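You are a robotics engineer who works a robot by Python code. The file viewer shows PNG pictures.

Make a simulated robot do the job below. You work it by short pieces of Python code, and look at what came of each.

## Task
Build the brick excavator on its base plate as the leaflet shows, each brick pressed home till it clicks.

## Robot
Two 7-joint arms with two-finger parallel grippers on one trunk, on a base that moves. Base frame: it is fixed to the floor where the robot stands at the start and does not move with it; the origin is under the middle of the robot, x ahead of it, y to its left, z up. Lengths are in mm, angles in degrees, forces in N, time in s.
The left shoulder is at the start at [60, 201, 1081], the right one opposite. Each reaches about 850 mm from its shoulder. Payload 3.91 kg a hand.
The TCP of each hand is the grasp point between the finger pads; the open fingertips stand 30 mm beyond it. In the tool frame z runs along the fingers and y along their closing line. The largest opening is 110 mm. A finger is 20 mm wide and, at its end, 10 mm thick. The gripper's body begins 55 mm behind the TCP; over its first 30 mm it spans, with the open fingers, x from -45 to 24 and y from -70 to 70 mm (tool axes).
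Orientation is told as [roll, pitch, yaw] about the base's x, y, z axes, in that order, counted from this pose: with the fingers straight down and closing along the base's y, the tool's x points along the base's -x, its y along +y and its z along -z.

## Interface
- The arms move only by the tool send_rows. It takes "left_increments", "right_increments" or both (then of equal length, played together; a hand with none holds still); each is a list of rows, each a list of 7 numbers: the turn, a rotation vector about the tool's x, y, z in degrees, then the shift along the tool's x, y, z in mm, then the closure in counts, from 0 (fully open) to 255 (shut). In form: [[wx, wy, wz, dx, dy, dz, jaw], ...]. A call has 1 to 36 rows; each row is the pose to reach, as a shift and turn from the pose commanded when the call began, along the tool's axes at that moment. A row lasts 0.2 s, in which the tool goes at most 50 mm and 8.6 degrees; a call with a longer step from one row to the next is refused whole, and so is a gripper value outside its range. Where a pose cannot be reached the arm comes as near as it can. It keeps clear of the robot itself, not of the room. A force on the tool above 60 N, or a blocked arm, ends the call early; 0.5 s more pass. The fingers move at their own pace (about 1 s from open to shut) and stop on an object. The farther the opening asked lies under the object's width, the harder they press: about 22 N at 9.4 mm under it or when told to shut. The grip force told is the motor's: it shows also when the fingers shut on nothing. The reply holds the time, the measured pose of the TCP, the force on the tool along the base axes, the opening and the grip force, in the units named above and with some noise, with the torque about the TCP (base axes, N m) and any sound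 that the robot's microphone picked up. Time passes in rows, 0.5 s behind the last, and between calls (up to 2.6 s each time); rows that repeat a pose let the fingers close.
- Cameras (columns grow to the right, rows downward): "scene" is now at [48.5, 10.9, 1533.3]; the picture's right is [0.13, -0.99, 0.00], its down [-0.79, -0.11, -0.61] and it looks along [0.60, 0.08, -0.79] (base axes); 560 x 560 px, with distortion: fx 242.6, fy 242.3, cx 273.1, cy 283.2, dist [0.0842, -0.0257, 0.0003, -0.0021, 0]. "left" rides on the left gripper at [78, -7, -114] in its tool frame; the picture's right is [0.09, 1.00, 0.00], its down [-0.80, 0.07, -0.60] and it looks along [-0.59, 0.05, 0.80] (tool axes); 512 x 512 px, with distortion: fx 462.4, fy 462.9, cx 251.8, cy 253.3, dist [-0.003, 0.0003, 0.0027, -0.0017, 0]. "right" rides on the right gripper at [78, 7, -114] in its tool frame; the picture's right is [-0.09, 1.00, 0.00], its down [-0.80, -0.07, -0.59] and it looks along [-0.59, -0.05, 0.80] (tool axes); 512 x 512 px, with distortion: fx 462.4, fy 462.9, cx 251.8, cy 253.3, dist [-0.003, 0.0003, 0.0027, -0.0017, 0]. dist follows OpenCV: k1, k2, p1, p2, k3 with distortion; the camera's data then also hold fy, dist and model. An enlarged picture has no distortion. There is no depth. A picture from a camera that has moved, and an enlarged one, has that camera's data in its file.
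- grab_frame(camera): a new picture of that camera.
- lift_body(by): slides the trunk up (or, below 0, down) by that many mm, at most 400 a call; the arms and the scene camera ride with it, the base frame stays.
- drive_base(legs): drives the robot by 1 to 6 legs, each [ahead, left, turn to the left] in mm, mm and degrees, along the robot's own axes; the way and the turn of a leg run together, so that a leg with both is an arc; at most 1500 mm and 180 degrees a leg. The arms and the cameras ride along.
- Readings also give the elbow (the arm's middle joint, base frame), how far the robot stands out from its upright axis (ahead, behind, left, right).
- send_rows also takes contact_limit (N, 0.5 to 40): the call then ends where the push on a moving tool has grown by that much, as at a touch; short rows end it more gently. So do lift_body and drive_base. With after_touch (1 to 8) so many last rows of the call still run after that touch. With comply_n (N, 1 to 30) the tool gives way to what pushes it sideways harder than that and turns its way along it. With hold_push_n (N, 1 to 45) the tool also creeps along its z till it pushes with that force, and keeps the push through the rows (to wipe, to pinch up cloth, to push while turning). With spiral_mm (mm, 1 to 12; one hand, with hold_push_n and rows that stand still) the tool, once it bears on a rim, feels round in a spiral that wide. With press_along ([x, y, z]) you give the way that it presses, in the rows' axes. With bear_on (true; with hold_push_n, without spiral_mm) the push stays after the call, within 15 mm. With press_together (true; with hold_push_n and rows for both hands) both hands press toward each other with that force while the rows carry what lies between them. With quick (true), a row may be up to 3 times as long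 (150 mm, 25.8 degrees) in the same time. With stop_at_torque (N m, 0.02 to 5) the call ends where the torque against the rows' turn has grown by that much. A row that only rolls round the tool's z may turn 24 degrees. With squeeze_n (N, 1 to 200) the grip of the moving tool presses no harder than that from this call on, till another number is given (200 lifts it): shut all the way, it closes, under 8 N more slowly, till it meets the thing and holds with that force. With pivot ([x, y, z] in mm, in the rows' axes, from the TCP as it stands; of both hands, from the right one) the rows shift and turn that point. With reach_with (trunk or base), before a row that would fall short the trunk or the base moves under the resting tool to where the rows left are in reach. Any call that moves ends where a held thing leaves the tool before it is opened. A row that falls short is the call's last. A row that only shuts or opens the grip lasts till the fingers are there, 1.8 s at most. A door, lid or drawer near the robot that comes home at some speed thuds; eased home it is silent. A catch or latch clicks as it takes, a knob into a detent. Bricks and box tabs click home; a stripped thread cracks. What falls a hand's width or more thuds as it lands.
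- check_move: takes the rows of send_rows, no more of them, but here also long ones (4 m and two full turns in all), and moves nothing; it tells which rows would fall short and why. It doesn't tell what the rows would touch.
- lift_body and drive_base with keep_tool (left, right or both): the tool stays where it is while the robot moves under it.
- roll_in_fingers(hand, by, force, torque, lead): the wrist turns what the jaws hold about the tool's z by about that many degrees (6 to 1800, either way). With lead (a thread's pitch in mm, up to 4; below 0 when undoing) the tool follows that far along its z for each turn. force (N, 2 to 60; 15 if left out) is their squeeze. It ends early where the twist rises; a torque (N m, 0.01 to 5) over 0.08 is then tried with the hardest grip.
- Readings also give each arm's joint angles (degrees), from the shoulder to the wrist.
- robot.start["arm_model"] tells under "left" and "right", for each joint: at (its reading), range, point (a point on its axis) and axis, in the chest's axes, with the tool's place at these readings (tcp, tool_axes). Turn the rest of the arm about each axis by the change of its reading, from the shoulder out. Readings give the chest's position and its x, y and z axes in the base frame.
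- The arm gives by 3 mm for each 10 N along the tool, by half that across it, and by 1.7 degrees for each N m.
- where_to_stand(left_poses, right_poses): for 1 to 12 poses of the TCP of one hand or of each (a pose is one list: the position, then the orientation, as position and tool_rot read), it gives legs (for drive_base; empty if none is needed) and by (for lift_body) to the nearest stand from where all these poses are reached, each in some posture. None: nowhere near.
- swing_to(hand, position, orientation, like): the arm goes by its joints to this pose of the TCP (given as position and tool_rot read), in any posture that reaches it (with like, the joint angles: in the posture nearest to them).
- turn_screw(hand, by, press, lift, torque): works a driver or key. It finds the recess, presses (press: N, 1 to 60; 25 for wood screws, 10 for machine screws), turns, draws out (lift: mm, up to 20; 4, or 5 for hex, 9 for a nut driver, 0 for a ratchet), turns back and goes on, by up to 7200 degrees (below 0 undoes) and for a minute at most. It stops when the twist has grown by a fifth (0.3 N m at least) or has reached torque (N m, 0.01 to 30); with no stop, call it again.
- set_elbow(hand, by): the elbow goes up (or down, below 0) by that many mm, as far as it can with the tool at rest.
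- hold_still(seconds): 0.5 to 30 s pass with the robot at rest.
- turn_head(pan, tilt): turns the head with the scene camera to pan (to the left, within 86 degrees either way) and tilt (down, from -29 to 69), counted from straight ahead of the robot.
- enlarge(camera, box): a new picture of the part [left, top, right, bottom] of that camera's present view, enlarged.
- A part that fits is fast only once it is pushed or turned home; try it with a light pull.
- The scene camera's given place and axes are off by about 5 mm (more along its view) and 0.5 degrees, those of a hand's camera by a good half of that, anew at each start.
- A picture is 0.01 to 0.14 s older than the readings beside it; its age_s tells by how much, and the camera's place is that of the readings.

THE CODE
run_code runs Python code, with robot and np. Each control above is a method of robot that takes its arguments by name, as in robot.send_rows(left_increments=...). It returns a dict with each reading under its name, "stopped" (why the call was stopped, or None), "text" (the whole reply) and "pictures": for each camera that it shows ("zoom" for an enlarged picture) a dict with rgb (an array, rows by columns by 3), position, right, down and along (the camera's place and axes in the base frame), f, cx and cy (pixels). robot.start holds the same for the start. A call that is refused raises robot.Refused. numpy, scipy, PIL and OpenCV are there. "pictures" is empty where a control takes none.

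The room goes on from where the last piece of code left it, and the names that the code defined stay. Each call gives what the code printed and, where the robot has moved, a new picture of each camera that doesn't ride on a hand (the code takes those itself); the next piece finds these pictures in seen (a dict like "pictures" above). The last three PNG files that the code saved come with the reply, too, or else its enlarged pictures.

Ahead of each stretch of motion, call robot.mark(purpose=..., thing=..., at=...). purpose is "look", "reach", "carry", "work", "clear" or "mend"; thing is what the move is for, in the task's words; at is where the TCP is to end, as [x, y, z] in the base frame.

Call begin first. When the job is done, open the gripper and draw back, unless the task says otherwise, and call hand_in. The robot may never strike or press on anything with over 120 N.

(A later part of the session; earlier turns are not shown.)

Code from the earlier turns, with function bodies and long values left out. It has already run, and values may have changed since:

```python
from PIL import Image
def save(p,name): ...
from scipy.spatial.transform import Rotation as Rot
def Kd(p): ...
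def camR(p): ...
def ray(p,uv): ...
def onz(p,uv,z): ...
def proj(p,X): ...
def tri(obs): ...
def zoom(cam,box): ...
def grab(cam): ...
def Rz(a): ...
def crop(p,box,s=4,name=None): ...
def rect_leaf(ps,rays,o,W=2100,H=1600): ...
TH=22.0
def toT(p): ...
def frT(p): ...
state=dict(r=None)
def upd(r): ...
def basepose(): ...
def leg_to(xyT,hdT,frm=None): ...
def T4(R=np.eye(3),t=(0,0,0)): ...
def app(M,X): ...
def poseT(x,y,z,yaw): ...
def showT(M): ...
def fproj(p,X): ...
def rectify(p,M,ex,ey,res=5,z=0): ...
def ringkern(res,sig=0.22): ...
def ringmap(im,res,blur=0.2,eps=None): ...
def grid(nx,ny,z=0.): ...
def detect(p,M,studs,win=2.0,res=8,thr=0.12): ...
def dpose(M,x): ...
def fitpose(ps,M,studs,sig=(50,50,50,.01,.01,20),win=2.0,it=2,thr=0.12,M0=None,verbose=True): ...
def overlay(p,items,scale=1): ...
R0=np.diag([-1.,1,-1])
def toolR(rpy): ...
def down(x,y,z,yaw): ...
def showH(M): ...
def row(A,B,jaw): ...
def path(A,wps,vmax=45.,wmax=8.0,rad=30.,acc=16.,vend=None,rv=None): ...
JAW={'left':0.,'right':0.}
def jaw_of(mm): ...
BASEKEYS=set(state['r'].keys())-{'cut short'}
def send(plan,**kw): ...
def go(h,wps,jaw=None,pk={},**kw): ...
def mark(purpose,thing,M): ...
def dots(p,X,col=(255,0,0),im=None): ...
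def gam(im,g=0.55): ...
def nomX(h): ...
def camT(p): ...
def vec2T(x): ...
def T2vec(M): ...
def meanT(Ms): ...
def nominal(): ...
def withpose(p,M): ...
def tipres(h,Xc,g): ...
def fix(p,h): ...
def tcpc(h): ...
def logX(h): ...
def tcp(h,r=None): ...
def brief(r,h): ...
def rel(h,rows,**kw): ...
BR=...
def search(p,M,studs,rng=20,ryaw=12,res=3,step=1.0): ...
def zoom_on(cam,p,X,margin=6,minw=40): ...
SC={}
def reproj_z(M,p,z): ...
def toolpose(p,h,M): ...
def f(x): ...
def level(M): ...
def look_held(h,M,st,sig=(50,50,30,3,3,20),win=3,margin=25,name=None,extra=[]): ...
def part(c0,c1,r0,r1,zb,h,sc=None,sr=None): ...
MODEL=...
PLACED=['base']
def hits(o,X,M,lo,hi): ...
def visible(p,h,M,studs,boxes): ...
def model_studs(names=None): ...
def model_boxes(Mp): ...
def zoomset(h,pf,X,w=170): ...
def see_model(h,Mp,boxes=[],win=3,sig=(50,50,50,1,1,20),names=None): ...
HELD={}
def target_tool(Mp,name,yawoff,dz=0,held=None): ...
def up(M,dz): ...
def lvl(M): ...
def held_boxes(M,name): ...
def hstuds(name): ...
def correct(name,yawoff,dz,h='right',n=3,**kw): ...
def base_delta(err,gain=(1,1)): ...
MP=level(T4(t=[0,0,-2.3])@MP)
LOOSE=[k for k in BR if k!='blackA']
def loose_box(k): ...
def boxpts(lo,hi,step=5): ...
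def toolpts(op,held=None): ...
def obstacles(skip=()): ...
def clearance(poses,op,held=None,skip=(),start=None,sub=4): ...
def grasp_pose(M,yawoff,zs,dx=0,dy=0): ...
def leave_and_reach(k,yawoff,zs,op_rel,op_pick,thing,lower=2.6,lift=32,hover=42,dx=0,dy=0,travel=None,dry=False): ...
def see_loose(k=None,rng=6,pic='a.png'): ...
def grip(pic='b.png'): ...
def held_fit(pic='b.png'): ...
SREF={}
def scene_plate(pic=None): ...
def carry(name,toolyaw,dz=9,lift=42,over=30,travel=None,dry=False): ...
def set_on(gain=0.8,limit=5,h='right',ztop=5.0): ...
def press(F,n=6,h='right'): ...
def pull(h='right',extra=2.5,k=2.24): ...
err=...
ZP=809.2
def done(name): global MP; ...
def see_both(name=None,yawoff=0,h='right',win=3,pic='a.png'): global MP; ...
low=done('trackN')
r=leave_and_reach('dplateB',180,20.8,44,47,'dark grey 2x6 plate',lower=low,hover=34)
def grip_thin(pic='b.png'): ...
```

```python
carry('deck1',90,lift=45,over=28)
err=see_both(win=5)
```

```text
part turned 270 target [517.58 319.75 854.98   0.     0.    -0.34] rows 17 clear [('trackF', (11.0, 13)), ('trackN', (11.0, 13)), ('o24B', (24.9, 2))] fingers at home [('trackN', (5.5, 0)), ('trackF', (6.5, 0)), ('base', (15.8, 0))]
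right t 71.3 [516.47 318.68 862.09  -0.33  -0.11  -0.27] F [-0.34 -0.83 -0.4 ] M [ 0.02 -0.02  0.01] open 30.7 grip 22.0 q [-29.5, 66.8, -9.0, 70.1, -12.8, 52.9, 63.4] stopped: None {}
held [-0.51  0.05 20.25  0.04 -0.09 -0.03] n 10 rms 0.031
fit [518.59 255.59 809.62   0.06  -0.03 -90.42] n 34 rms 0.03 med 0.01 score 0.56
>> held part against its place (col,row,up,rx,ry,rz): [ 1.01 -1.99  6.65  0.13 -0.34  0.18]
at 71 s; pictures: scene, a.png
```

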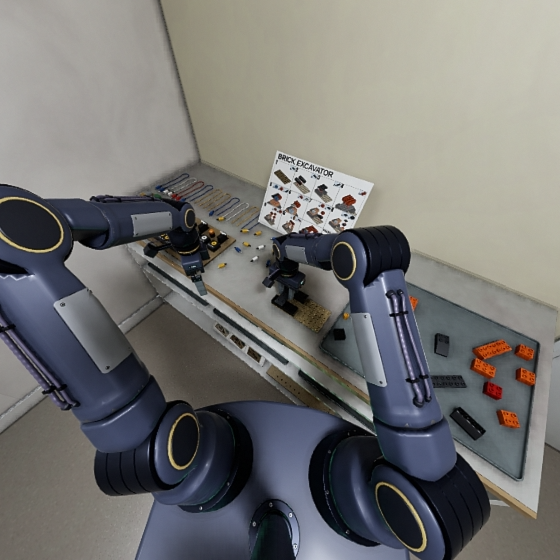

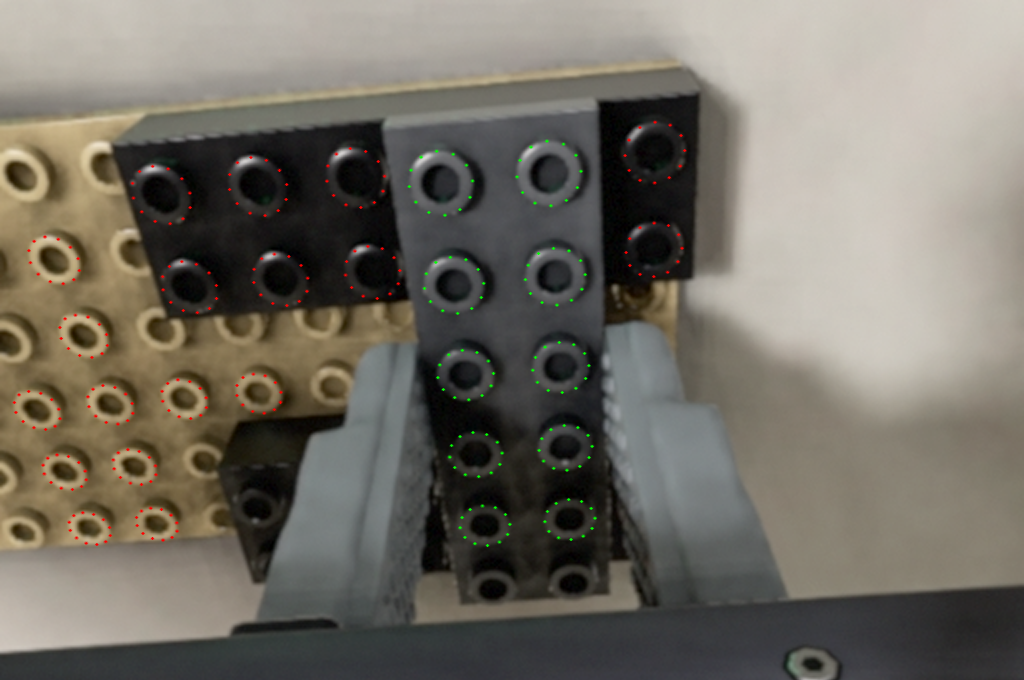

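```python
def set_on(gain=0.8,limit=3.5,h='right',ztop=5.0):
    name=HELD['name']; A=tcp(h); B0=target_tool(MP,name,0,0); v=T2vec(np.linalg.inv(A)@B0); dz=v[2]
    def rw(z,g=gain): return [v[3]*.5,v[4]*.5,v[5]*gain,v[0]*g,v[1]*g,dz-z,JAW[h]]
    zs=([max(ztop+1,dz-2.5)] if dz>ztop+1.5 else [])+[min(ztop,dz-0.2)]+[3.8,2.4,1.0,-0.4,-1.8,-3.2]
    zs=[z for z in zs if z<dz]
    mark('work',HELD['thing'],B0)
    return rel(h,[rw(z) for z in zs],contact_limit=limit)
def finish(F,n=6,dopull=True):
    r=press(F,n); err=see_both()
    if 'click' in str(r.get('heard')) and err[2]<0.8:
        if dopull:
            r=pull(extra=2.0); err=see_both()
        print('HOME' if err[2]<0.8 else 'CAME OFF'); return err[2]<0.8
    print('NOT HOME'); return False
def seat(F,n=6,tol=0.45):
    r=set_on(); err=see_both()
    if np.hypot(*err[:2])<tol and err[2]<4.0 and abs(err[5])<0.8: return finish(F,n)
    print('NOT ALIGNED'); return False
ok=seat(30)
```

```text
right t 72.8 [518.46 320.48 860.92  -0.4   -0.12  -0.25] F [ 0.32 -0.02 -0.2 ] M [-0.02 -0.   -0.02] open 30.7 grip 22.3 q [-29.3, 67.2, -9.0, 69.7, -12.8, 52.9, 63.2] stopped: stopped in row 5 (right hand): the force on the tool changed by as much as was asked; the commanded pose now lies on the row's line, as far along as the tool got {'stopped in row 5 (right hand)': "the force on the tool changed by as much as was asked; the commanded pose now lies on the row's line, as far along as the tool got"}
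held [-0.52  0.05 20.26  0.04 -0.09 -0.03] n 10 rms 0.031
fit [518.08 257.61 810.62   0.08  -0.09 -90.39] n 26 rms 0.03 med 0.02 score 0.53
>> held part against its place (col,row,up,rx,ry,rz): [ 1.27  0.56  4.54  0.14 -0.35  0.17]
NOT ALIGNED
at 73 s; pictures: scene, a.png
```

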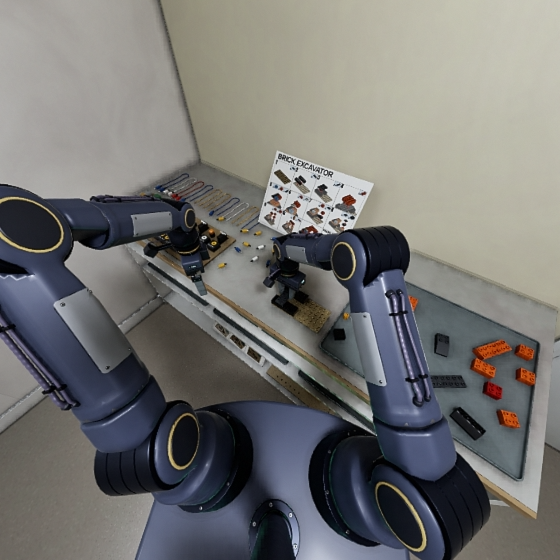

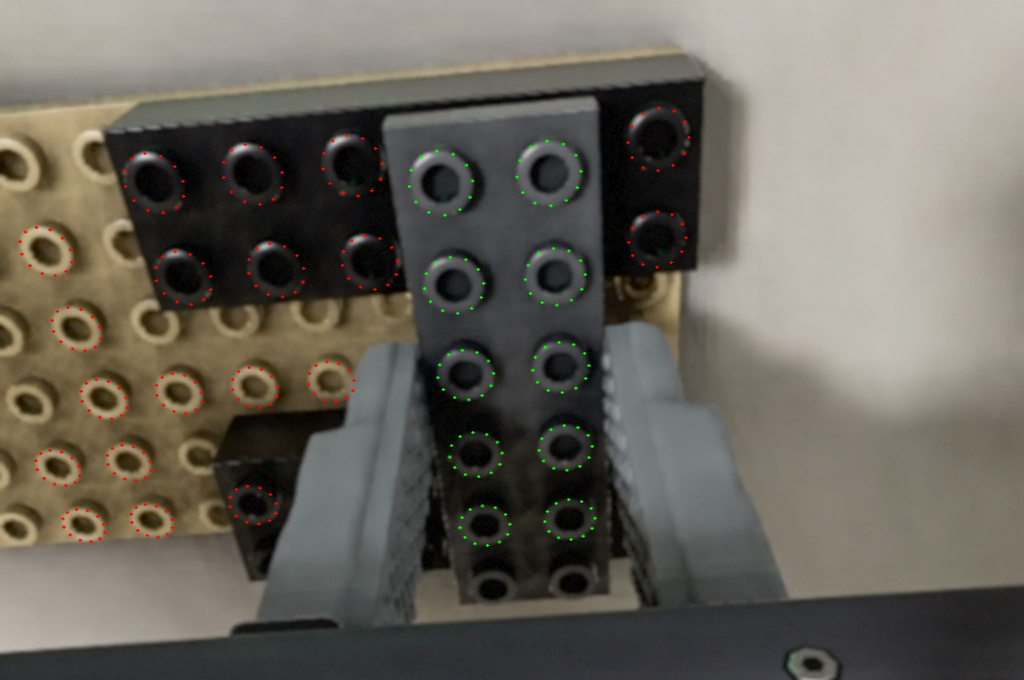

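```python
def nudge(gain=0.9,limit=3.5,h='right'):
    name=HELD['name']; A=tcp(h); B0=target_tool(MP,name,0,0); v=T2vec(np.linalg.inv(A)@B0)
    def rw(z): return [v[3]*.5,v[4]*.5,v[5]*gain,v[0]*gain,v[1]*gain,z,JAW[h]]
    return rel(h,[rw(z) for z in (-0.6,-0.3,0.8,2.2,3.6,5.0,6.4)],contact_limit=limit)
def aligned(err,tol=0.45): return np.hypot(*err[:2])<tol and err[2]<4.15 and abs(err[5])<0.8
r=nudge(); err=see_both()
if aligned(err): ok=finish(30)
```

```text
right t 74.4 [518.23 320.74 859.03  -0.12   0.14  -0.68] F [ 0.83 -0.88  0.  ] M [ 0.01 -0.   -0.01] open 30.7 grip 21.4 q [-29.2, 67.3, -8.9, 69.6, -12.4, 52.7, 63.5] stopped: stopped in row 5 (right hand): the force on the tool changed by as much as was asked; the commanded pose now lies on the row's line, as far along as the tool got {'stopped in row 5 (right hand)': "the force on the tool changed by as much as was asked; the commanded pose now lies on the row's line, as far along as the tool got"}
held [-0.52  0.05 20.26  0.03 -0.09 -0.03] n 10 rms 0.030
fit [518.06 256.65 809.7    0.05  -0.14 -90.62] n 33 rms 0.03 med 0.02 score 0.54
>> held part against its place (col,row,up,rx,ry,rz): [-0.02 -0.03  3.62 -0.1  -0.02 -0.03]
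right t 75.9 [518.73 322.1  852.05   0.04   0.11  -0.73] F [-1.19 -5.34 24.9 ] M [-0.15  0.07  0.01] open 31.6 grip 21.5 q [-28.8, 68.6, -8.9, 68.8, -12.4, 52.2, 63.3] stopped: None {'left_mean force': [-0.02, 0.03, 0.12], 'right_mean force': [-0.63, -4.73, 19.63], 'heard': 'click'}
held [-0.19  0.03 16.78  0.02 -0.09  0.05] n 8 rms 0.029
fit [518.03 258.13 809.85   0.03  -0.12 -90.72] n 21 rms 0.03 med 0.02 score 0.52
>> held part against its place (col,row,up,rx,ry,rz): [ 0.04  0.07 -0.05 -0.05  0.13 -0.06]
right t 76.7 [517.   319.99 852.88  -0.05   0.31  -0.73] F [-0.69 -0.37 -1.1 ] M [ 0.06 -0.03  0.03] open 31.0 grip 22.6 q [-29.1, 67.9, -9.0, 69.8, -12.3, 51.9, 63.5] stopped: None {}
held [-0.05  0.04 15.97  0.03 -0.11  0.04] n 10 rms 0.032
fit [516.29 256.03 811.63  -0.17  -0.2  -90.72] n 20 rms 0.03 med 0.02 score 0.54
>> held part against its place (col,row,up,rx,ry,rz): [ 0.01 -0.06  0.22 -0.01  0.14 -0.05]
HOME
at 77 s; pictures: scene, a.png
```

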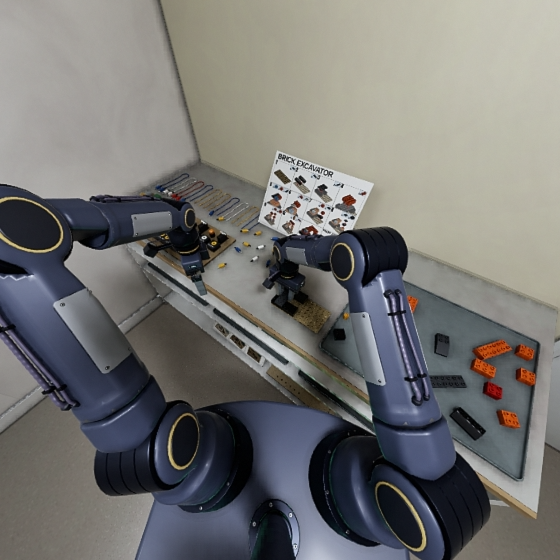

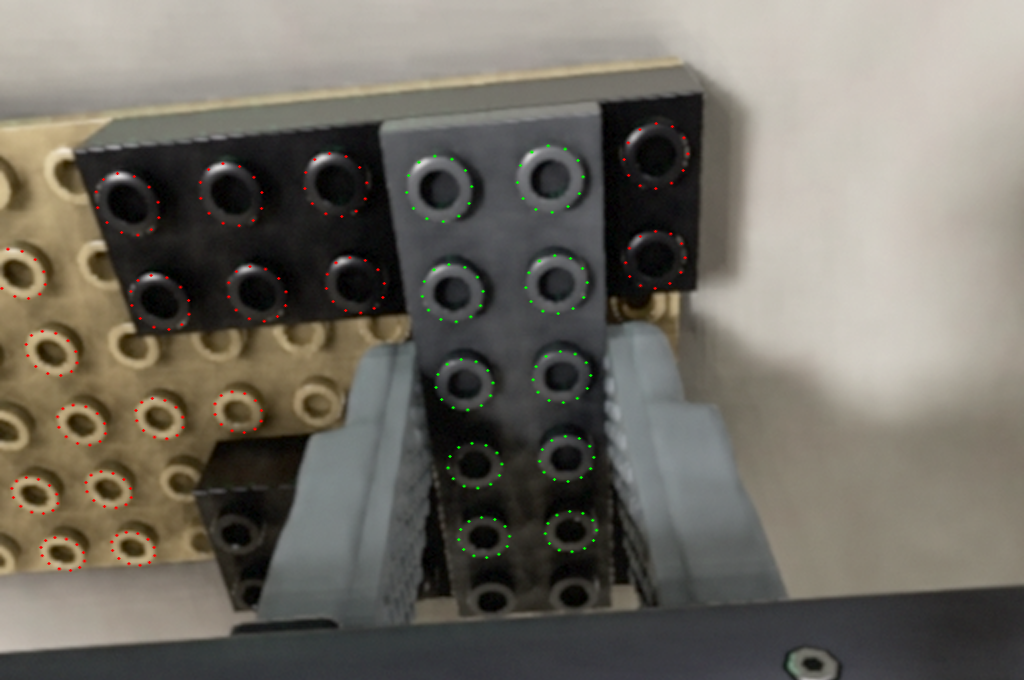

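```python
low=done('deck1')
r=leave_and_reach('dplateA',90,21.0,44,110,'dark grey 2x6 plate',lower=low,hover=34,lift=34)
see_loose()
```

```text
lifted 2.2
rows 16 clear [('deck1', (3.7, 1)), ('trackN', (5.9, 0)), ('trackF', (6.1, 0))] [('deck1', (20.0, 0)), ('dplateA', (26.0, 12)), ('trackF', (26.6, 1))]
right t 77.8 [517.37 320.98 849.96   0.02   0.25  -0.75] F [ 0.72 -0.08 -0.4 ] M [-0.   -0.01 -0.01] open 43.8 grip 0.0 q [-28.9, 68.2, -9.0, 69.6, -12.3, 51.9, 63.3] stopped: None {}
right t 82.1 [ 561.51 -200.39  867.32    0.11    0.05   38.73] F [-0.99 -0.57  1.  ] M [0.03 0.02 0.02] open 110.1 grip 0.0 q [35.0, 24.5, -7.3, 113.9, -23.9, 30.6, -31.4] stopped: None {}
fit [ 557.53 -198.47  813.66    0.     -0.    -51.51] n 12 rms 0.02 med 0.01 score 0.60
moved by [-3.39  2.44  1.76  0.   -0.   -0.25] score 0.49
grasp clearance [('white', (22.9, 0)), ('red', (24.5, 0)), ('o23B', (31.3, 0))]
at 82 s; pictures: scene, a.png
```

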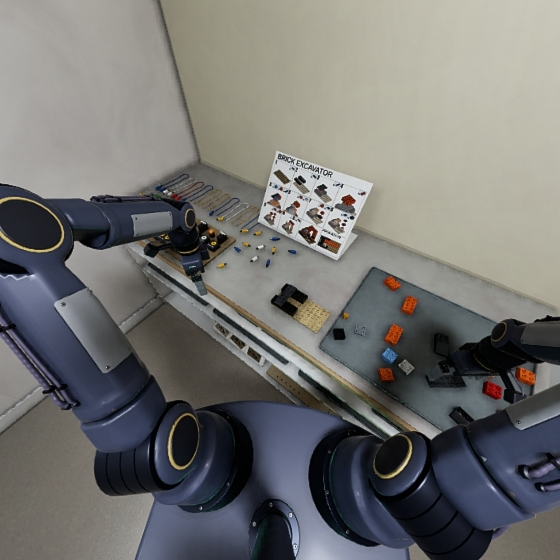

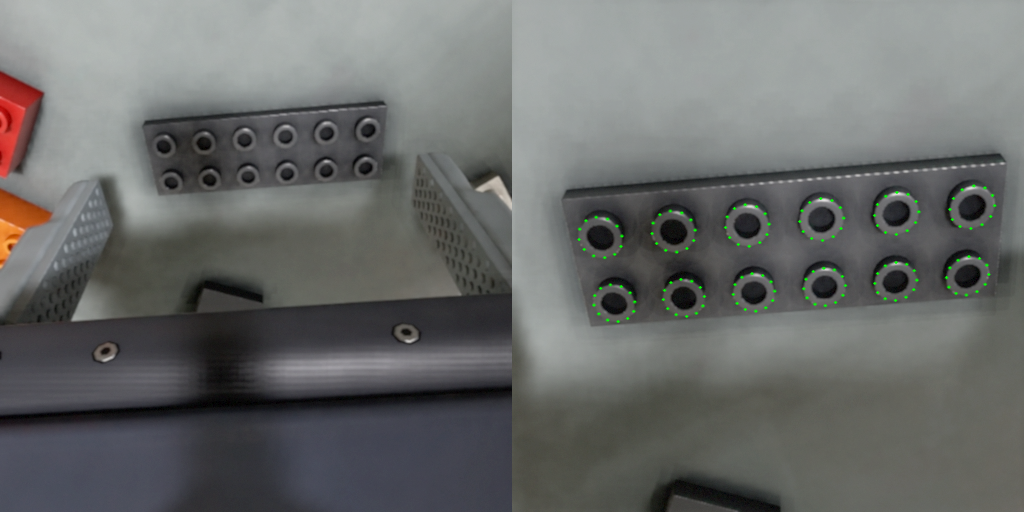

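```python
for k in LOOSE:
    if k!='dplateA':
        x=showT(SC[k]); SC[k]=poseT(x[0]-3.2,x[1]+2.3,826.3 if BR[k][2]>10 else 813.5,x[5]-0.2)
scene_plate()
grip_thin()
carry('deck2',180,lift=45,over=28,dz=10)
err=see_both(win=5)
```

```text
scene: plate against belief [-0.44 -0.07  0.32  0.04 -0.02 -0.07] n 64 med 0.02
right t 83.4 [ 558.85 -198.96  837.32   -0.04    0.13   38.64] F [-0.56 -0.31 -0.2 ] M [-0.01  0.03  0.04] open 110.1 grip 0.0 q [35.0, 29.2, -8.7, 114.2, -25.2, 25.3, -29.8] stopped: None {}
fit [ 558.19 -199.26  813.89    0.01   -0.01  -51.54] n 12 rms 0.02 med 0.02 score 0.61
moved by [ 0.66 -0.79  0.23  0.   -0.01 -0.03] score 0.54
grasp clearance [('red', (20.9, 0)), ('white', (24.6, 0)), ('o23B', (27.5, 0))]
right t 84.7 [ 556.9  -199.45  834.65   -0.02   -0.18   38.46] F [-0.02 -0.32  1.7 ] M [ 0.09 -0.01  0.01] open 95.1 grip 21.8 q [35.1, 29.5, -8.8, 114.5, -25.2, 24.5, -29.7] stopped: None {}
in hand [-0.47  0.02 20.88  0.06 -0.04 -0.04] n 12 rms 0.023
part turned 90 target [516.73 287.56 855.68   0.     0.    89.24] rows 16 clear [('deck1', (5.5, 12)), ('trackF', (11.9, 12)), ('trackN', (11.9, 12))] fingers at home [('trackN', (-0.5, 0)), ('trackF', (-0.4, 0)), ('deck1', (6.4, 0))]
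right t 89.0 [517.02 288.58 865.73  -0.21   0.22  89.04] F [-0.29  1.41  0.  ] M [0.02 0.01 0.02] open 95.1 grip 22.0 q [-17.3, 62.4, 8.9, 77.5, -34.0, 53.6, -14.1] stopped: None {}
held [-0.49  0.06 20.91  0.07 -0.06 -0.01] n 12 rms 0.030
fit [517.49 255.39 809.57   0.21   0.28 -90.8 ] n 22 rms 0.05 med 0.03 score 0.54
>> held part against its place (col,row,up,rx,ry,rz): [-1.76 -0.79  9.49  0.07 -0.43 -0.14]
at 89 s; pictures: scene, b.png, a.png
```

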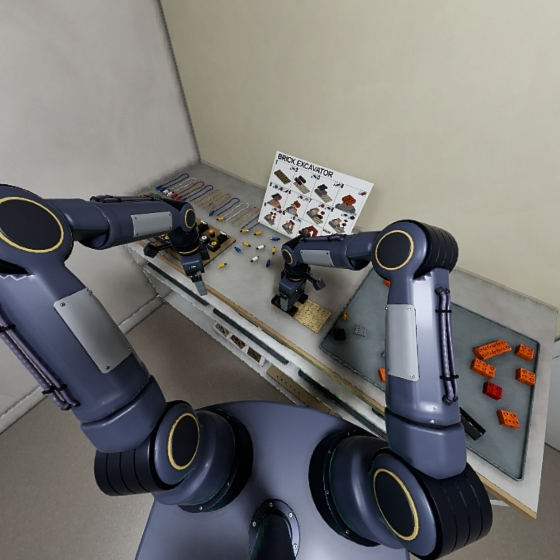

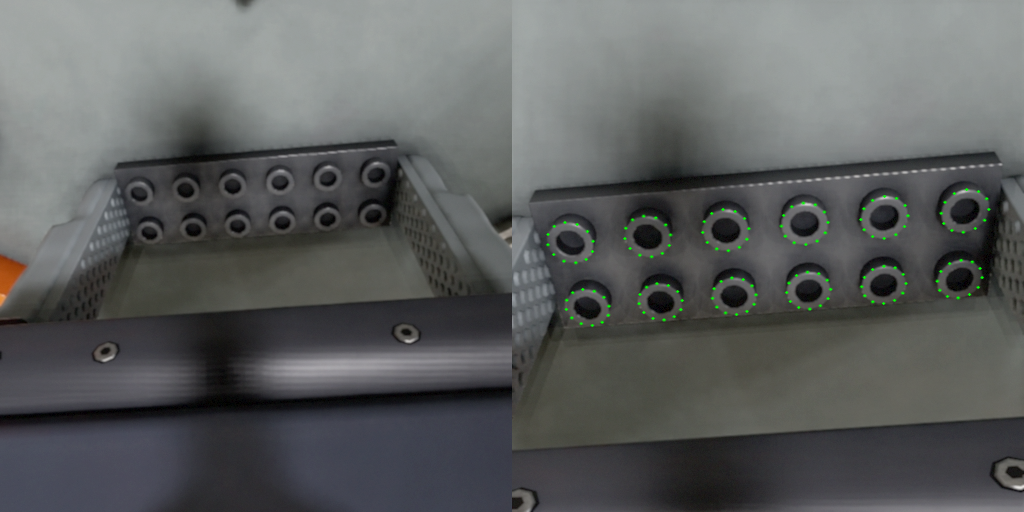

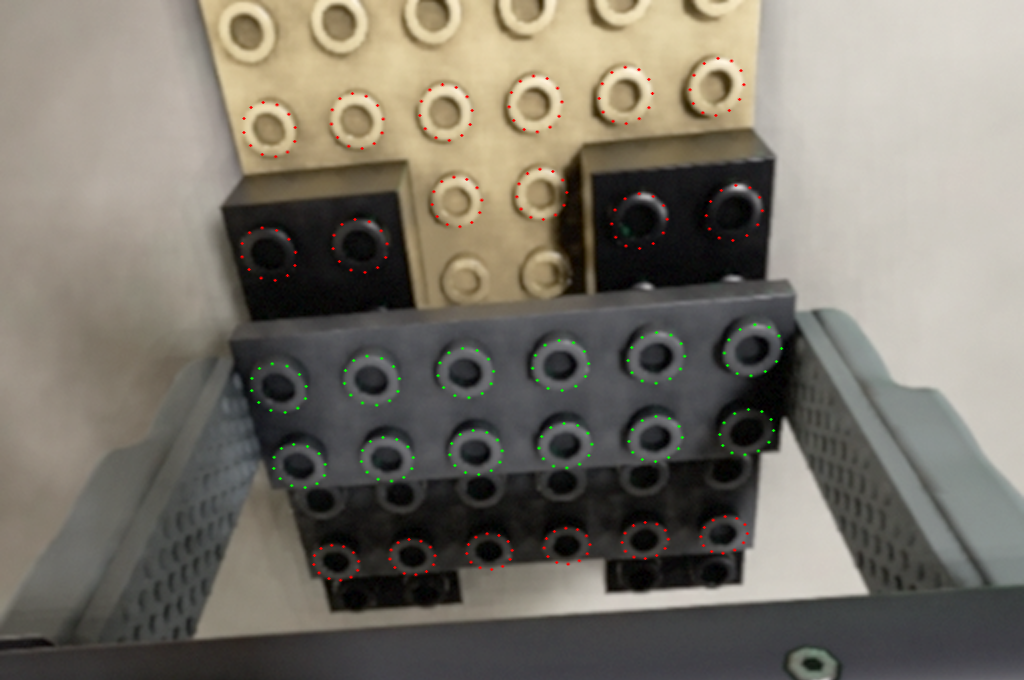

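```python
def set_on(gain=0.9,limit=3.5,h='right',ztop=5.6,bias=(0,0)):
    name=HELD['name']; A=tcp(h); B0=target_tool(MP@T4(t=[bias[0],bias[1],0]),name,0,0); v=T2vec(np.linalg.inv(A)@B0); dz=v[2]
    def rw(z,g=gain): return [v[3]*.5,v[4]*.5,v[5]*gain,v[0]*g,v[1]*g,dz-z,JAW[h]]
    z0_=min(dz-0.2,ztop+1.5); zs=[z0_]+list(np.arange(min(z0_-1,ztop),-3.5,-1.5))
    mark('work',HELD['thing'],B0)
    return rel(h,[rw(z) for z in zs],contact_limit=limit)
def nudge(gain=0.9,limit=3.5,h='right',bias=(0,0)):
    name=HELD['name']; A=tcp(h); B0=target_tool(MP@T4(t=[bias[0],bias[1],0]),name,0,0); v=T2vec(np.linalg.inv(A)@B0)
    def rw(z): return [v[3]*.5,v[4]*.5,v[5]*gain,v[0]*gain,v[1]*gain,z,JAW[h]]
    return rel(h,[rw(z) for z in [-0.6,-0.3]+list(np.arange(0.8,v[2]+3.5,1.5))],contact_limit=limit)
def seat(F,n=6,tol=0.45,bias=(0,0),ztop=5.6,tries=2,dopull=True):
    r=set_on(bias=bias,ztop=ztop); err=see_both()
    for i in range(tries):
        if aligned(err,tol): break
        r=nudge(bias=bias if err[2]>5.5 else (0,0)); err=see_both()
    if aligned(err,tol): return finish(F,n,dopull)
    print('NOT ALIGNED'); return False
ok=seat(28,bias=(0.4,0),ztop=7)
```

```text
right t 90.8 [517.14 285.75 858.6   -0.13   0.01  89.37] F [-0.82  0.11  0.3 ] M [ 0.   -0.02  0.01] open 95.1 grip 22.2 q [-16.8, 62.5, 8.8, 78.4, -34.4, 52.3, -14.4] stopped: stopped in row 6 (right hand): the force on the tool changed by as much as was asked; the commanded pose now lies on the row's line, as far along as the tool got {'stopped in row 6 (right hand)': "the force on the tool changed by as much as was asked; the commanded pose now lies on the row's line, as far along as the tool got"}
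held [-0.48  0.06 20.88  0.08 -0.07 -0.  ] n 12 rms 0.028
fit [516.53 256.18 807.93   0.08   0.29 -90.81] n 24 rms 0.05 med 0.03 score 0.55
>> held part against its place (col,row,up,rx,ry,rz): [ 1.8   0.22  4.03  0.13 -0.24  0.19]
right t 92.3 [518.08 288.08 858.56  -0.17  -0.11  89.44] F [-0.09  0.04  0.3 ] M [ 0.04  0.05 -0.01] open 95.1 grip 22.2 q [-16.9, 62.8, 8.8, 78.0, -34.3, 52.3, -14.4] stopped: stopped in row 5 (right hand): the force on the tool changed by as much as was asked; the commanded pose now lies on the row's line, as far along as the tool got {'stopped in row 5 (right hand)': "the force on the tool changed by as much as was asked; the commanded pose now lies on the row's line, as far along as the tool got"}
held [-0.49  0.06 20.9   0.08 -0.07 -0.  ] n 12 rms 0.029
fit [517.85 256.47 808.93   0.16   0.22 -90.57] n 31 rms 0.05 med 0.03 score 0.56
>> held part against its place (col,row,up,rx,ry,rz): [-0.25 -0.01  3.01  0.08 -0.05  0.02]
right t 93.8 [518.86 288.06 853.24  -0.1   -0.1   89.32] F [-4.14 -4.91 25.5 ] M [-0.12  0.16  0.04] open 94.9 grip 21.8 q [-16.7, 63.8, 8.7, 77.2, -34.3, 52.2, -14.8] stopped: None {'left_mean force': [0.03, 0.02, -0.33], 'right_mean force': [-0.55, -4.38, 19.44], 'heard': 'click'}
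held [-0.23  0.1  19.55  0.07 -0.07  0.02] n 12 rms 0.024
fit [518.42 256.17 808.26   0.12   0.2  -90.75] n 21 rms 0.05 med 0.03 score 0.56
>> held part against its place (col,row,up,rx,ry,rz): [-0.24  0.01 -0.28  0.05 -0.04  0.05]
right t 94.8 [518.31 287.89 855.62  -0.24  -0.06  89.35] F [-0.15  0.71 -0.8 ] M [-0.02  0.03 -0.02] open 94.8 grip 22.0 q [-17.0, 63.1, 8.5, 78.1, -34.3, 51.9, -14.3] stopped: None {}
held [-0.19  0.04 19.43  0.07 -0.06  0.03] n 12 rms 0.021
fit [518.05 255.96 810.73   0.32   0.22 -90.72] n 20 rms 0.05 med 0.04 score 0.57
>> held part against its place (col,row,up,rx,ry,rz): [-0.24  0.04 -0.27 -0.01 -0.1   0.04]
HOME
at 95 s; pictures: scene, a.png
```

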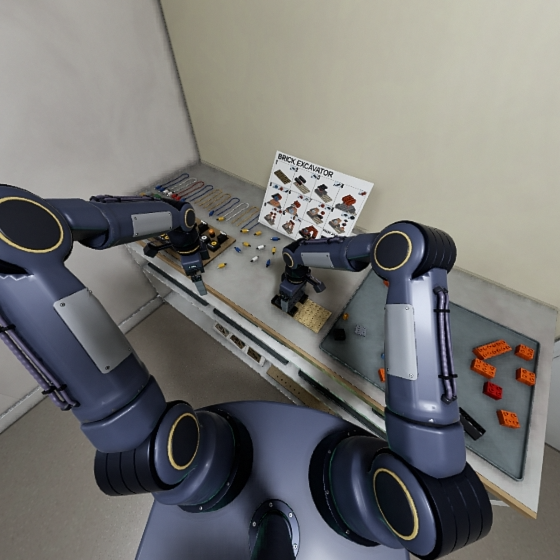

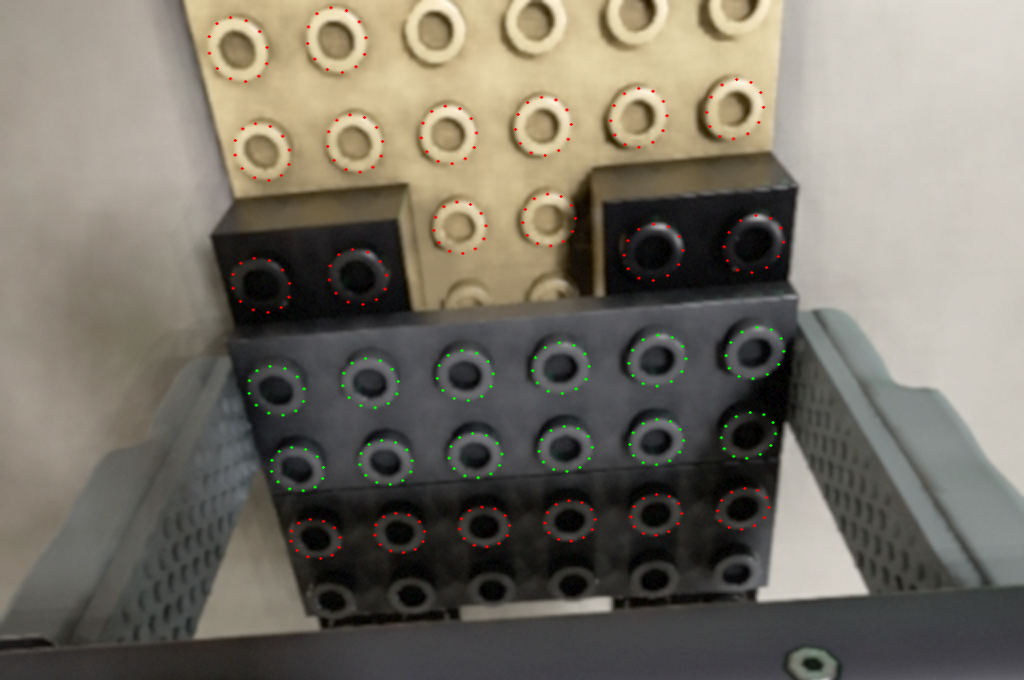

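```python
low=done('deck2')
r=leave_and_reach('o24A',180,14.0,106,47,'orange 2x4 brick',lower=low,hover=38,lift=34)
see_loose()
```

```text
lifted 1.6
rows 15 clear [('trackF', (5.0, 0)), ('trackN', (5.0, 0)), ('deck2', (5.0, 0))] [('o24A', (23.2, 11)), ('deck2', (23.3, 0)), ('trackF', (29.0, 0))]
right t 95.7 [516.41 286.48 853.57  -0.15   0.11  89.42] F [-0.63 -0.5   0.3 ] M [0.01 0.01 0.01] open 105.9 grip 0.1 q [-17.0, 63.5, 8.5, 77.9, -34.4, 51.8, -14.3] stopped: None {}
right t 99.3 [605.11 -35.31 874.9    0.76   0.16  -0.45] F [-0.68  0.71  0.  ] M [ 0.01  0.01 -0.02] open 47.1 grip 0.0 q [4.7, 35.5, -15.6, 104.6, -16.3, 35.8, 25.5] stopped: None {}
fit [605.12 -36.28 825.67   0.     0.   179.8 ] n 8 rms 0.01 med 0.01 score 0.63
moved by [ 1.03 -0.35 -0.63  0.    0.    0.1 ] score 0.57
grasp clearance [('gray', (46.2, 0)), ('white', (49.0, 0)), ('blue', (50.7, 0))]
at 99 s; pictures: scene, a.png
```

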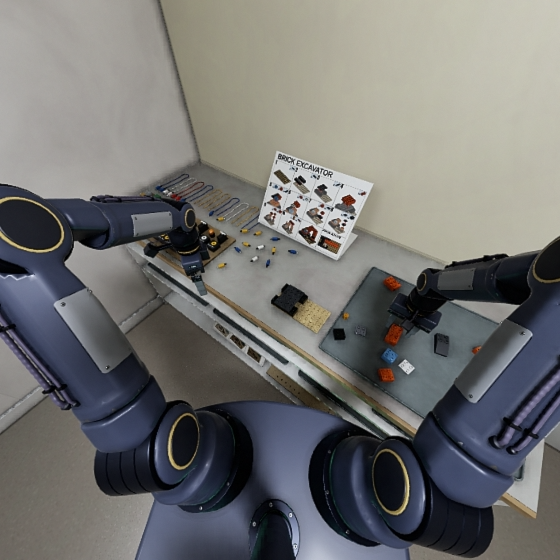

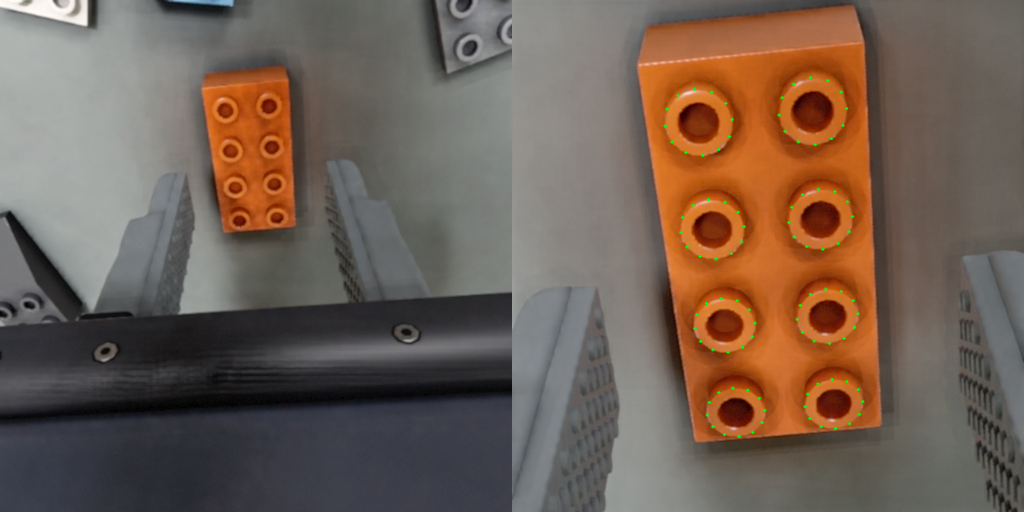

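```python
CMDR={'right':down(0,0,0,-0.35)[:3,:3]}
def blendR(Ra,Rb,g): return Ra@Rot.from_rotvec(g*Rot.from_matrix(Ra.T@Rb).as_rotvec()).as_matrix()
def send(plan,**kw):
    n=max(len(v[0]) for v in plan.values()); args={}
    for h,(ps,js) in plan.items():
        A=tcp(h); js=[js]*len(ps) if np.isscalar(js) else list(js)
        if h in CMDR: A=T4(blendR(CMDR[h],A[:3,:3],0.25),A[:3,3])
        ps=list(ps)+[ps[-1]]*(n-len(ps)); js=js+[js[-1]]*(n-len(js))
        args[h+'_increments']=[row(A,B,j) for B,j in zip(ps,js)]
    r=upd(robot.send_rows(**args,**kw))
    for h,(ps,js) in plan.items():
        JAW[h]=args[h+'_increments'][-1][6]
        if h in CMDR: CMDR[h]=ps[-1][:3,:3] if not r['stopped'] else tcp(h)[:3,:3]
        brief(r,h)
    return r
def rel(h,rows,**kw):
    r=upd(robot.send_rows(**{h+'_increments':[[float(v) for v in q] for q in rows]},**kw)); JAW[h]=rows[-1][6]
    if h in CMDR: CMDR[h]=CMDR[h]@Rot.from_rotvec(np.radians(rows[-1][:3])).as_matrix()
    brief(r,h); return r
def brief(r,h):
    print(h,'t',r['clock'],showH(tcp(h)),'F',np.array(r[h+'_ft_force'])@Rz(TH),'open',r[h+'_opening'],'grip',r[h+'_grip_force'],'q',[round(q) for q in r[h+'_joint angles']],'stopped:',(r['stopped'] or '')[:90],{k:v for k,v in r.items() if k not in BASEKEYS and 'allow a turn' not in k and 'stopped' not in k and 'mean force' not in k})
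_carry=carry
def carry(name,toolyaw,**kw):
    A=tcp('right'); r=_carry(name,toolyaw,**kw)
    d=(HELD['Tt'][:3,3]-A[:3,3])@MP[:3,:3]; HELD['u']=d[:2]/np.linalg.norm(d[:2]); return r
def seat(F,n=6,tol=0.45,bias=(0,0),ztop=5.6,tries=2,dopull=True):
    e0=T2vec(np.linalg.inv(MP@T4(t=MODEL[HELD['name']]['c']))@tcp('right')@HELD['G'])
    b=np.array(bias)+1.2*HELD['u']
    r=set_on(gain=1.0,bias=b,ztop=ztop); err=see_both(); print('LOG hover',e0[:2],'u',HELD['u'],'aim',b,'got',err[:3])
    for i in range(tries):
        if aligned(err,tol): break
        r=nudge(bias=bias if err[2]>5.5 else (0,0)); err=see_both()
    if aligned(err,tol): return finish(F,n,dopull)
    print('NOT ALIGNED'); return False
scene_plate()
grip()
carry('body1',90,lift=45,over=28,dz=10)
err=see_both(win=5)
```

```text
scene: plate against belief [-2.41 -0.36 -0.08  0.    0.02  0.09] n 67 med 0.02
right t 102.3 [604.13 -35.2  841.34   0.17   0.03  -0.41] F [ 0.7  -0.39  0.5 ] open 30.5 grip 21.5 q [6, 40, -16, 105, -17, 31, 26] stopped:  {}
in hand [-0.31  0.09 14.6   0.01 -0.06  0.03] n 8 rms 0.033
part turned 270 target [518.55 319.87 868.6    0.     0.    -0.69] rows 13 clear [('deck1', (12.0, 9)), ('deck2', (12.0, 9)), ('trackF', (18.4, 9))] fingers at home [('deck1', (3.8, 0)), ('deck2', (3.8, 0)), ('trackN', (11.7, 0))]
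right t 105.8 [520.98 316.88 879.92   0.15   0.05  -1.  ] F [ 0.22  0.02 -0.6 ] open 30.5 grip 21.9 q [-31, 65, -11, 70, -10, 54, 62] stopped:  {}
held [-0.39  0.08 14.66  0.03 -0.1   0.01] n 8 rms 0.040
fit [517.1  254.67 809.9    0.07  -0.03 -90.86] n 32 rms 0.03 med 0.02 score 0.59
>> held part against its place (col,row,up,rx,ry,rz): [ 1.65  3.39 10.59 -0.02  0.15 -0.15]
at 106 s; pictures: scene, b.png, a.png
```

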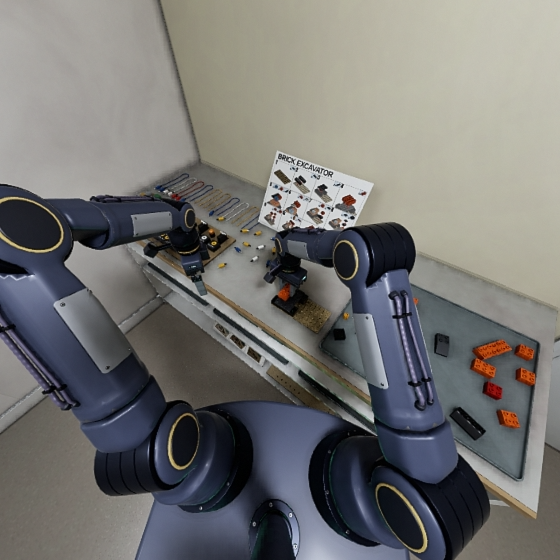

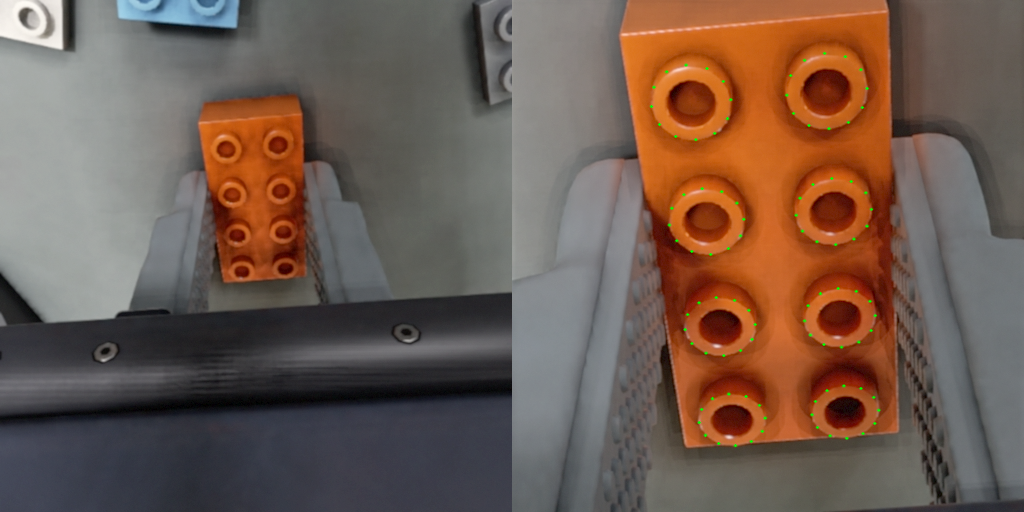

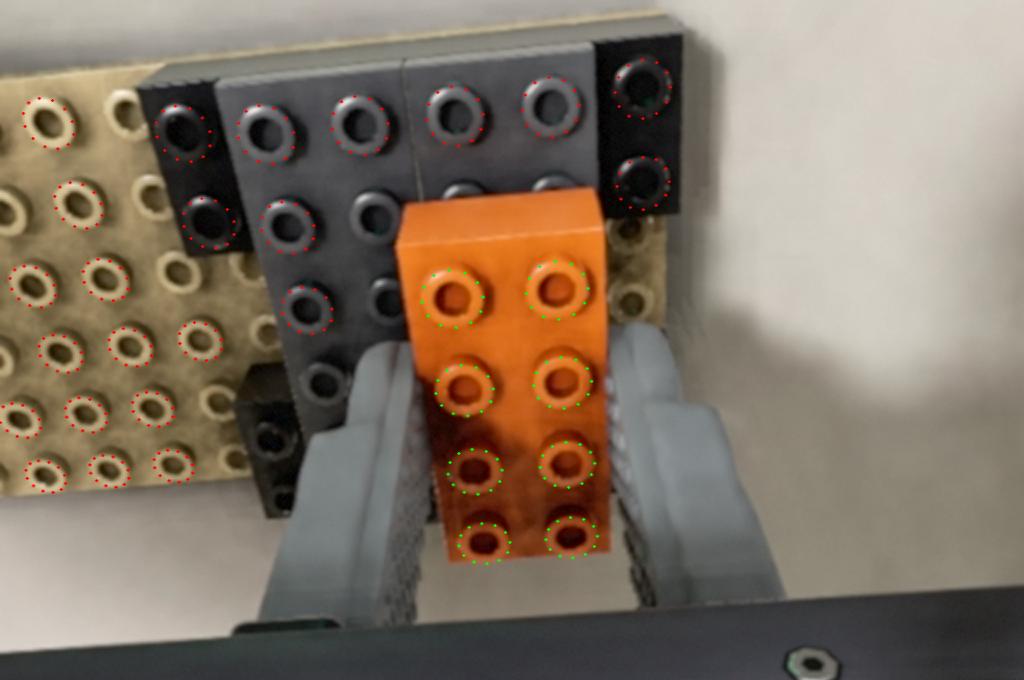

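```python
ok=seat(29)
```

```text
right t 107.5 [515.24 322.24 873.78   0.15   0.07  -1.04] F [-0.07  0.35  0.  ] open 30.5 grip 22.0 q [-31, 66, -11, 70, -10, 54, 62] stopped: stopped in row 6 (right hand): the force on the tool changed by as much as was asked; the  {}
held [-0.38  0.08 14.65  0.03 -0.1   0.01] n 8 rms 0.039
fit [515.45 256.44 809.89   0.08   0.01 -90.7 ] n 38 rms 0.03 med 0.01 score 0.59
>> held part against its place (col,row,up,rx,ry,rz): [-1.92 -0.58  4.44 -0.05  0.11 -0.35]
LOG hover [1.65 3.39] u [-0.97 -0.25] aim [-1.16 -0.3 ] got [-1.92 -0.58  4.44]
right t 109.0 [516.34 319.63 874.23   0.03   0.05  -0.43] F [-0.6  -0.41  0.7 ] open 30.5 grip 22.6 q [-31, 66, -11, 71, -10, 53, 62] stopped: stopped in row 5 (right hand): the force on the tool changed by as much as was asked; the  {}
held [-0.39  0.08 14.66  0.03 -0.1   0.01] n 8 rms 0.039
fit [516.62 256.67 810.41   0.12  -0.03 -90.58] n 33 rms 0.03 med 0.02 score 0.58
>> held part against its place (col,row,up,rx,ry,rz): [ 0.99 -0.44  4.4  -0.07  0.02  0.14]
right t 110.6 [516.23 321.83 874.65   0.07   0.11  -0.46] F [-0.45 -0.04 -0.2 ] open 30.5 grip 22.1 q [-31, 66, -11, 70, -10, 54, 62] stopped: stopped in row 5 (right hand): the force on the tool changed by as much as was asked; the  {}
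held [-0.39  0.08 14.66  0.03 -0.1   0.01] n 8 rms 0.039
fit [515.96 256.35 810.87   0.06   0.01 -90.61] n 31 rms 0.03 med 0.02 score 0.58
>> held part against its place (col,row,up,rx,ry,rz): [-1.58 -0.01  4.31 -0.07  0.04  0.13]
NOT ALIGNED
at 111 s; pictures: scene, a.png
```

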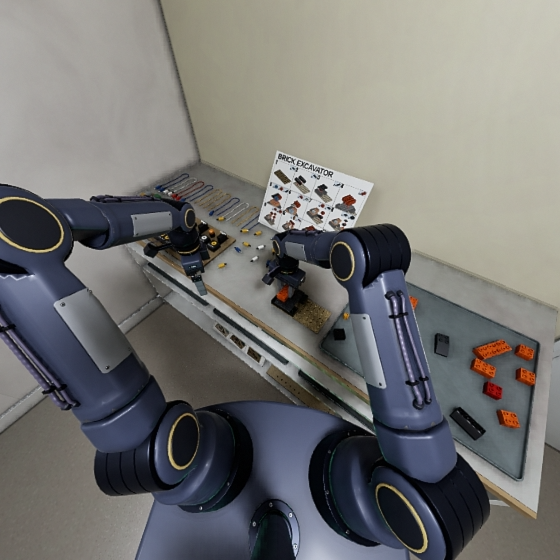

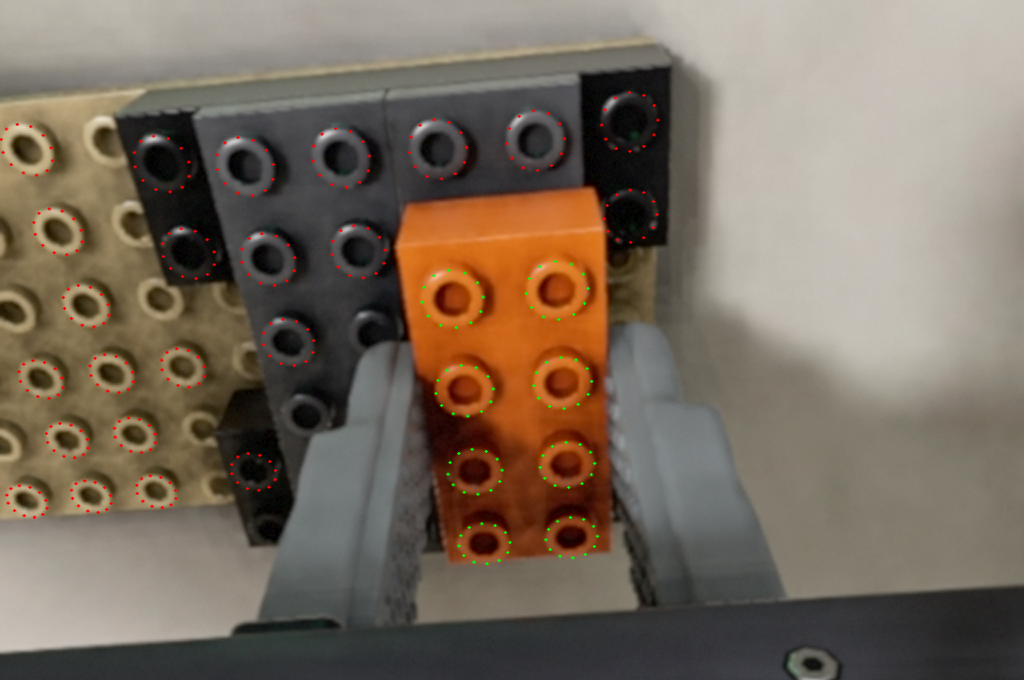

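```python
def slide(h='right',push=1.8,extra=0.0):
    name=HELD['name']; A=tcp(h); B0=target_tool(MP,name,0,0); v=T2vec(np.linalg.inv(A)@B0); d=np.linalg.norm(v[:2]); w=v[:2]*(d+extra)/d
    F=max(0,state['r'][h+'_ft_force'][2]); z=max(0.4,push-F/2.24)
    rows=[[0,0,v[5]*.6*t,w[0]*t,w[1]*t,z+0.6*t,JAW[h]] for t in (0.0,0.35,0.7,1.0)]
    return rel(h,rows)
r=slide(); err=see_both()
if aligned(err): ok=finish(29)
```

```text
right t 111.5 [517.52 320.67 873.76   0.13   0.17  -0.43] F [1.06 1.3  6.1 ] open 30.5 grip 22.0 q [-31, 66, -11, 70, -10, 54, 62] stopped:  {}
held [-0.39  0.08 14.66  0.03 -0.1   0.01] n 8 rms 0.039
fit [516.98 255.68 810.01   0.    -0.05 -90.55] n 39 rms 0.03 med 0.02 score 0.59
>> held part against its place (col,row,up,rx,ry,rz): [-1.06  0.26  4.34 -0.07  0.15  0.11]
at 112 s; pictures: scene, a.png
```

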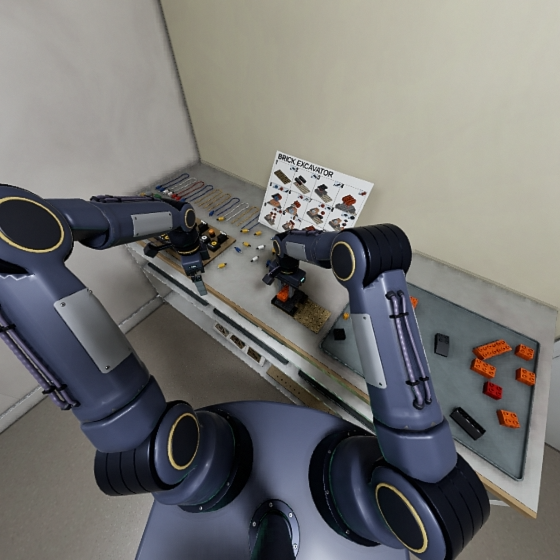

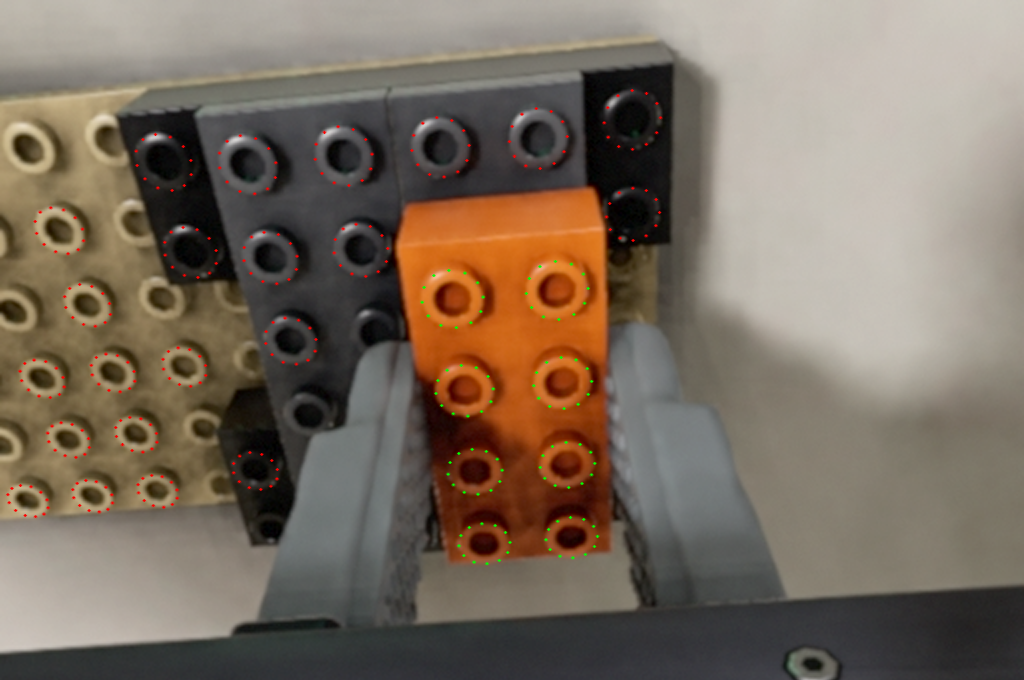

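```python
def scene_abs():
    s=grab('scene'); M=SREF['off']@MP; S=MODEL['base']['studs'][42:]; S=S[visible(s,None,M,S,model_boxes(M))]
    zz=zoom_on('scene',s,app(M,S),margin=8,minw=70)
    M,inf=fitpose([zz],M,S,sig=(30,30,30,1,1,5),win=5,it=3,thr=0.33,verbose=False)
    # against the tray's rim region the camera is fixed: report in the camera's own frame
    return T2vec(np.linalg.inv(camT(s))@M)[:3]@camR(s).T@Rz(TH),inf['n']
a=scene_abs()
r=slide(extra=0.5); err=see_both()
b=scene_abs(); print(b[0]-a[0],a[1],b[1])
if aligned(err): ok=finish(29)
```

```text
right t 112.5 [517.03 318.37 871.91   0.28   0.04  -0.41] F [0.45 1.65 5.1 ] open 30.5 grip 22.3 q [-31, 66, -11, 71, -10, 53, 62] stopped:  {}
held [-0.38  0.08 14.65  0.03 -0.1   0.01] n 8 rms 0.038
fit [517.02 254.59 809.19   0.01  -0.01 -90.44] n 31 rms 0.03 med 0.02 score 0.58
>> held part against its place (col,row,up,rx,ry,rz): [ 0.07 -0.1   3.28  0.04  0.25  0.02]
[ 0.06 -0.47  0.2 ] 30 30
right t 114.0 [516.41 319.01 866.54   0.37  -0.06  -0.55] F [-1.38 -1.82 25.7 ] open 30.8 grip 21.8 q [-30, 66, -11, 70, -10, 52, 62] stopped:  {'heard': 'click'}
held [-0.41  0.12 12.21  0.06 -0.08  0.01] n 8 rms 0.036
fit [516.06 255.15 809.8   -0.01  -0.08 -90.58] n 37 rms 0.03 med 0.02 score 0.58
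>> held part against its place (col,row,up,rx,ry,rz): [ 0.    0.12 -0.17  0.15  0.39  0.03]
right t 114.8 [515.36 317.52 867.74   0.08   0.26  -0.48] F [-0.13 -0.59 -1.5 ] open 30.6 grip 22.0 q [-31, 66, -11, 71, -10, 52, 62] stopped:  {}
held [-0.37  0.12 11.93  0.05 -0.06  0.02] n 8 rms 0.029
fit [514.89 253.22 811.84  -0.31  -0.29 -90.52] n 28 rms 0.03 med 0.02 score 0.59
>> held part against its place (col,row,up,rx,ry,rz): [ 0.01  0.1  -0.1   0.12  0.35  0.01]
HOME
at 115 s; pictures: scene, a.png
```

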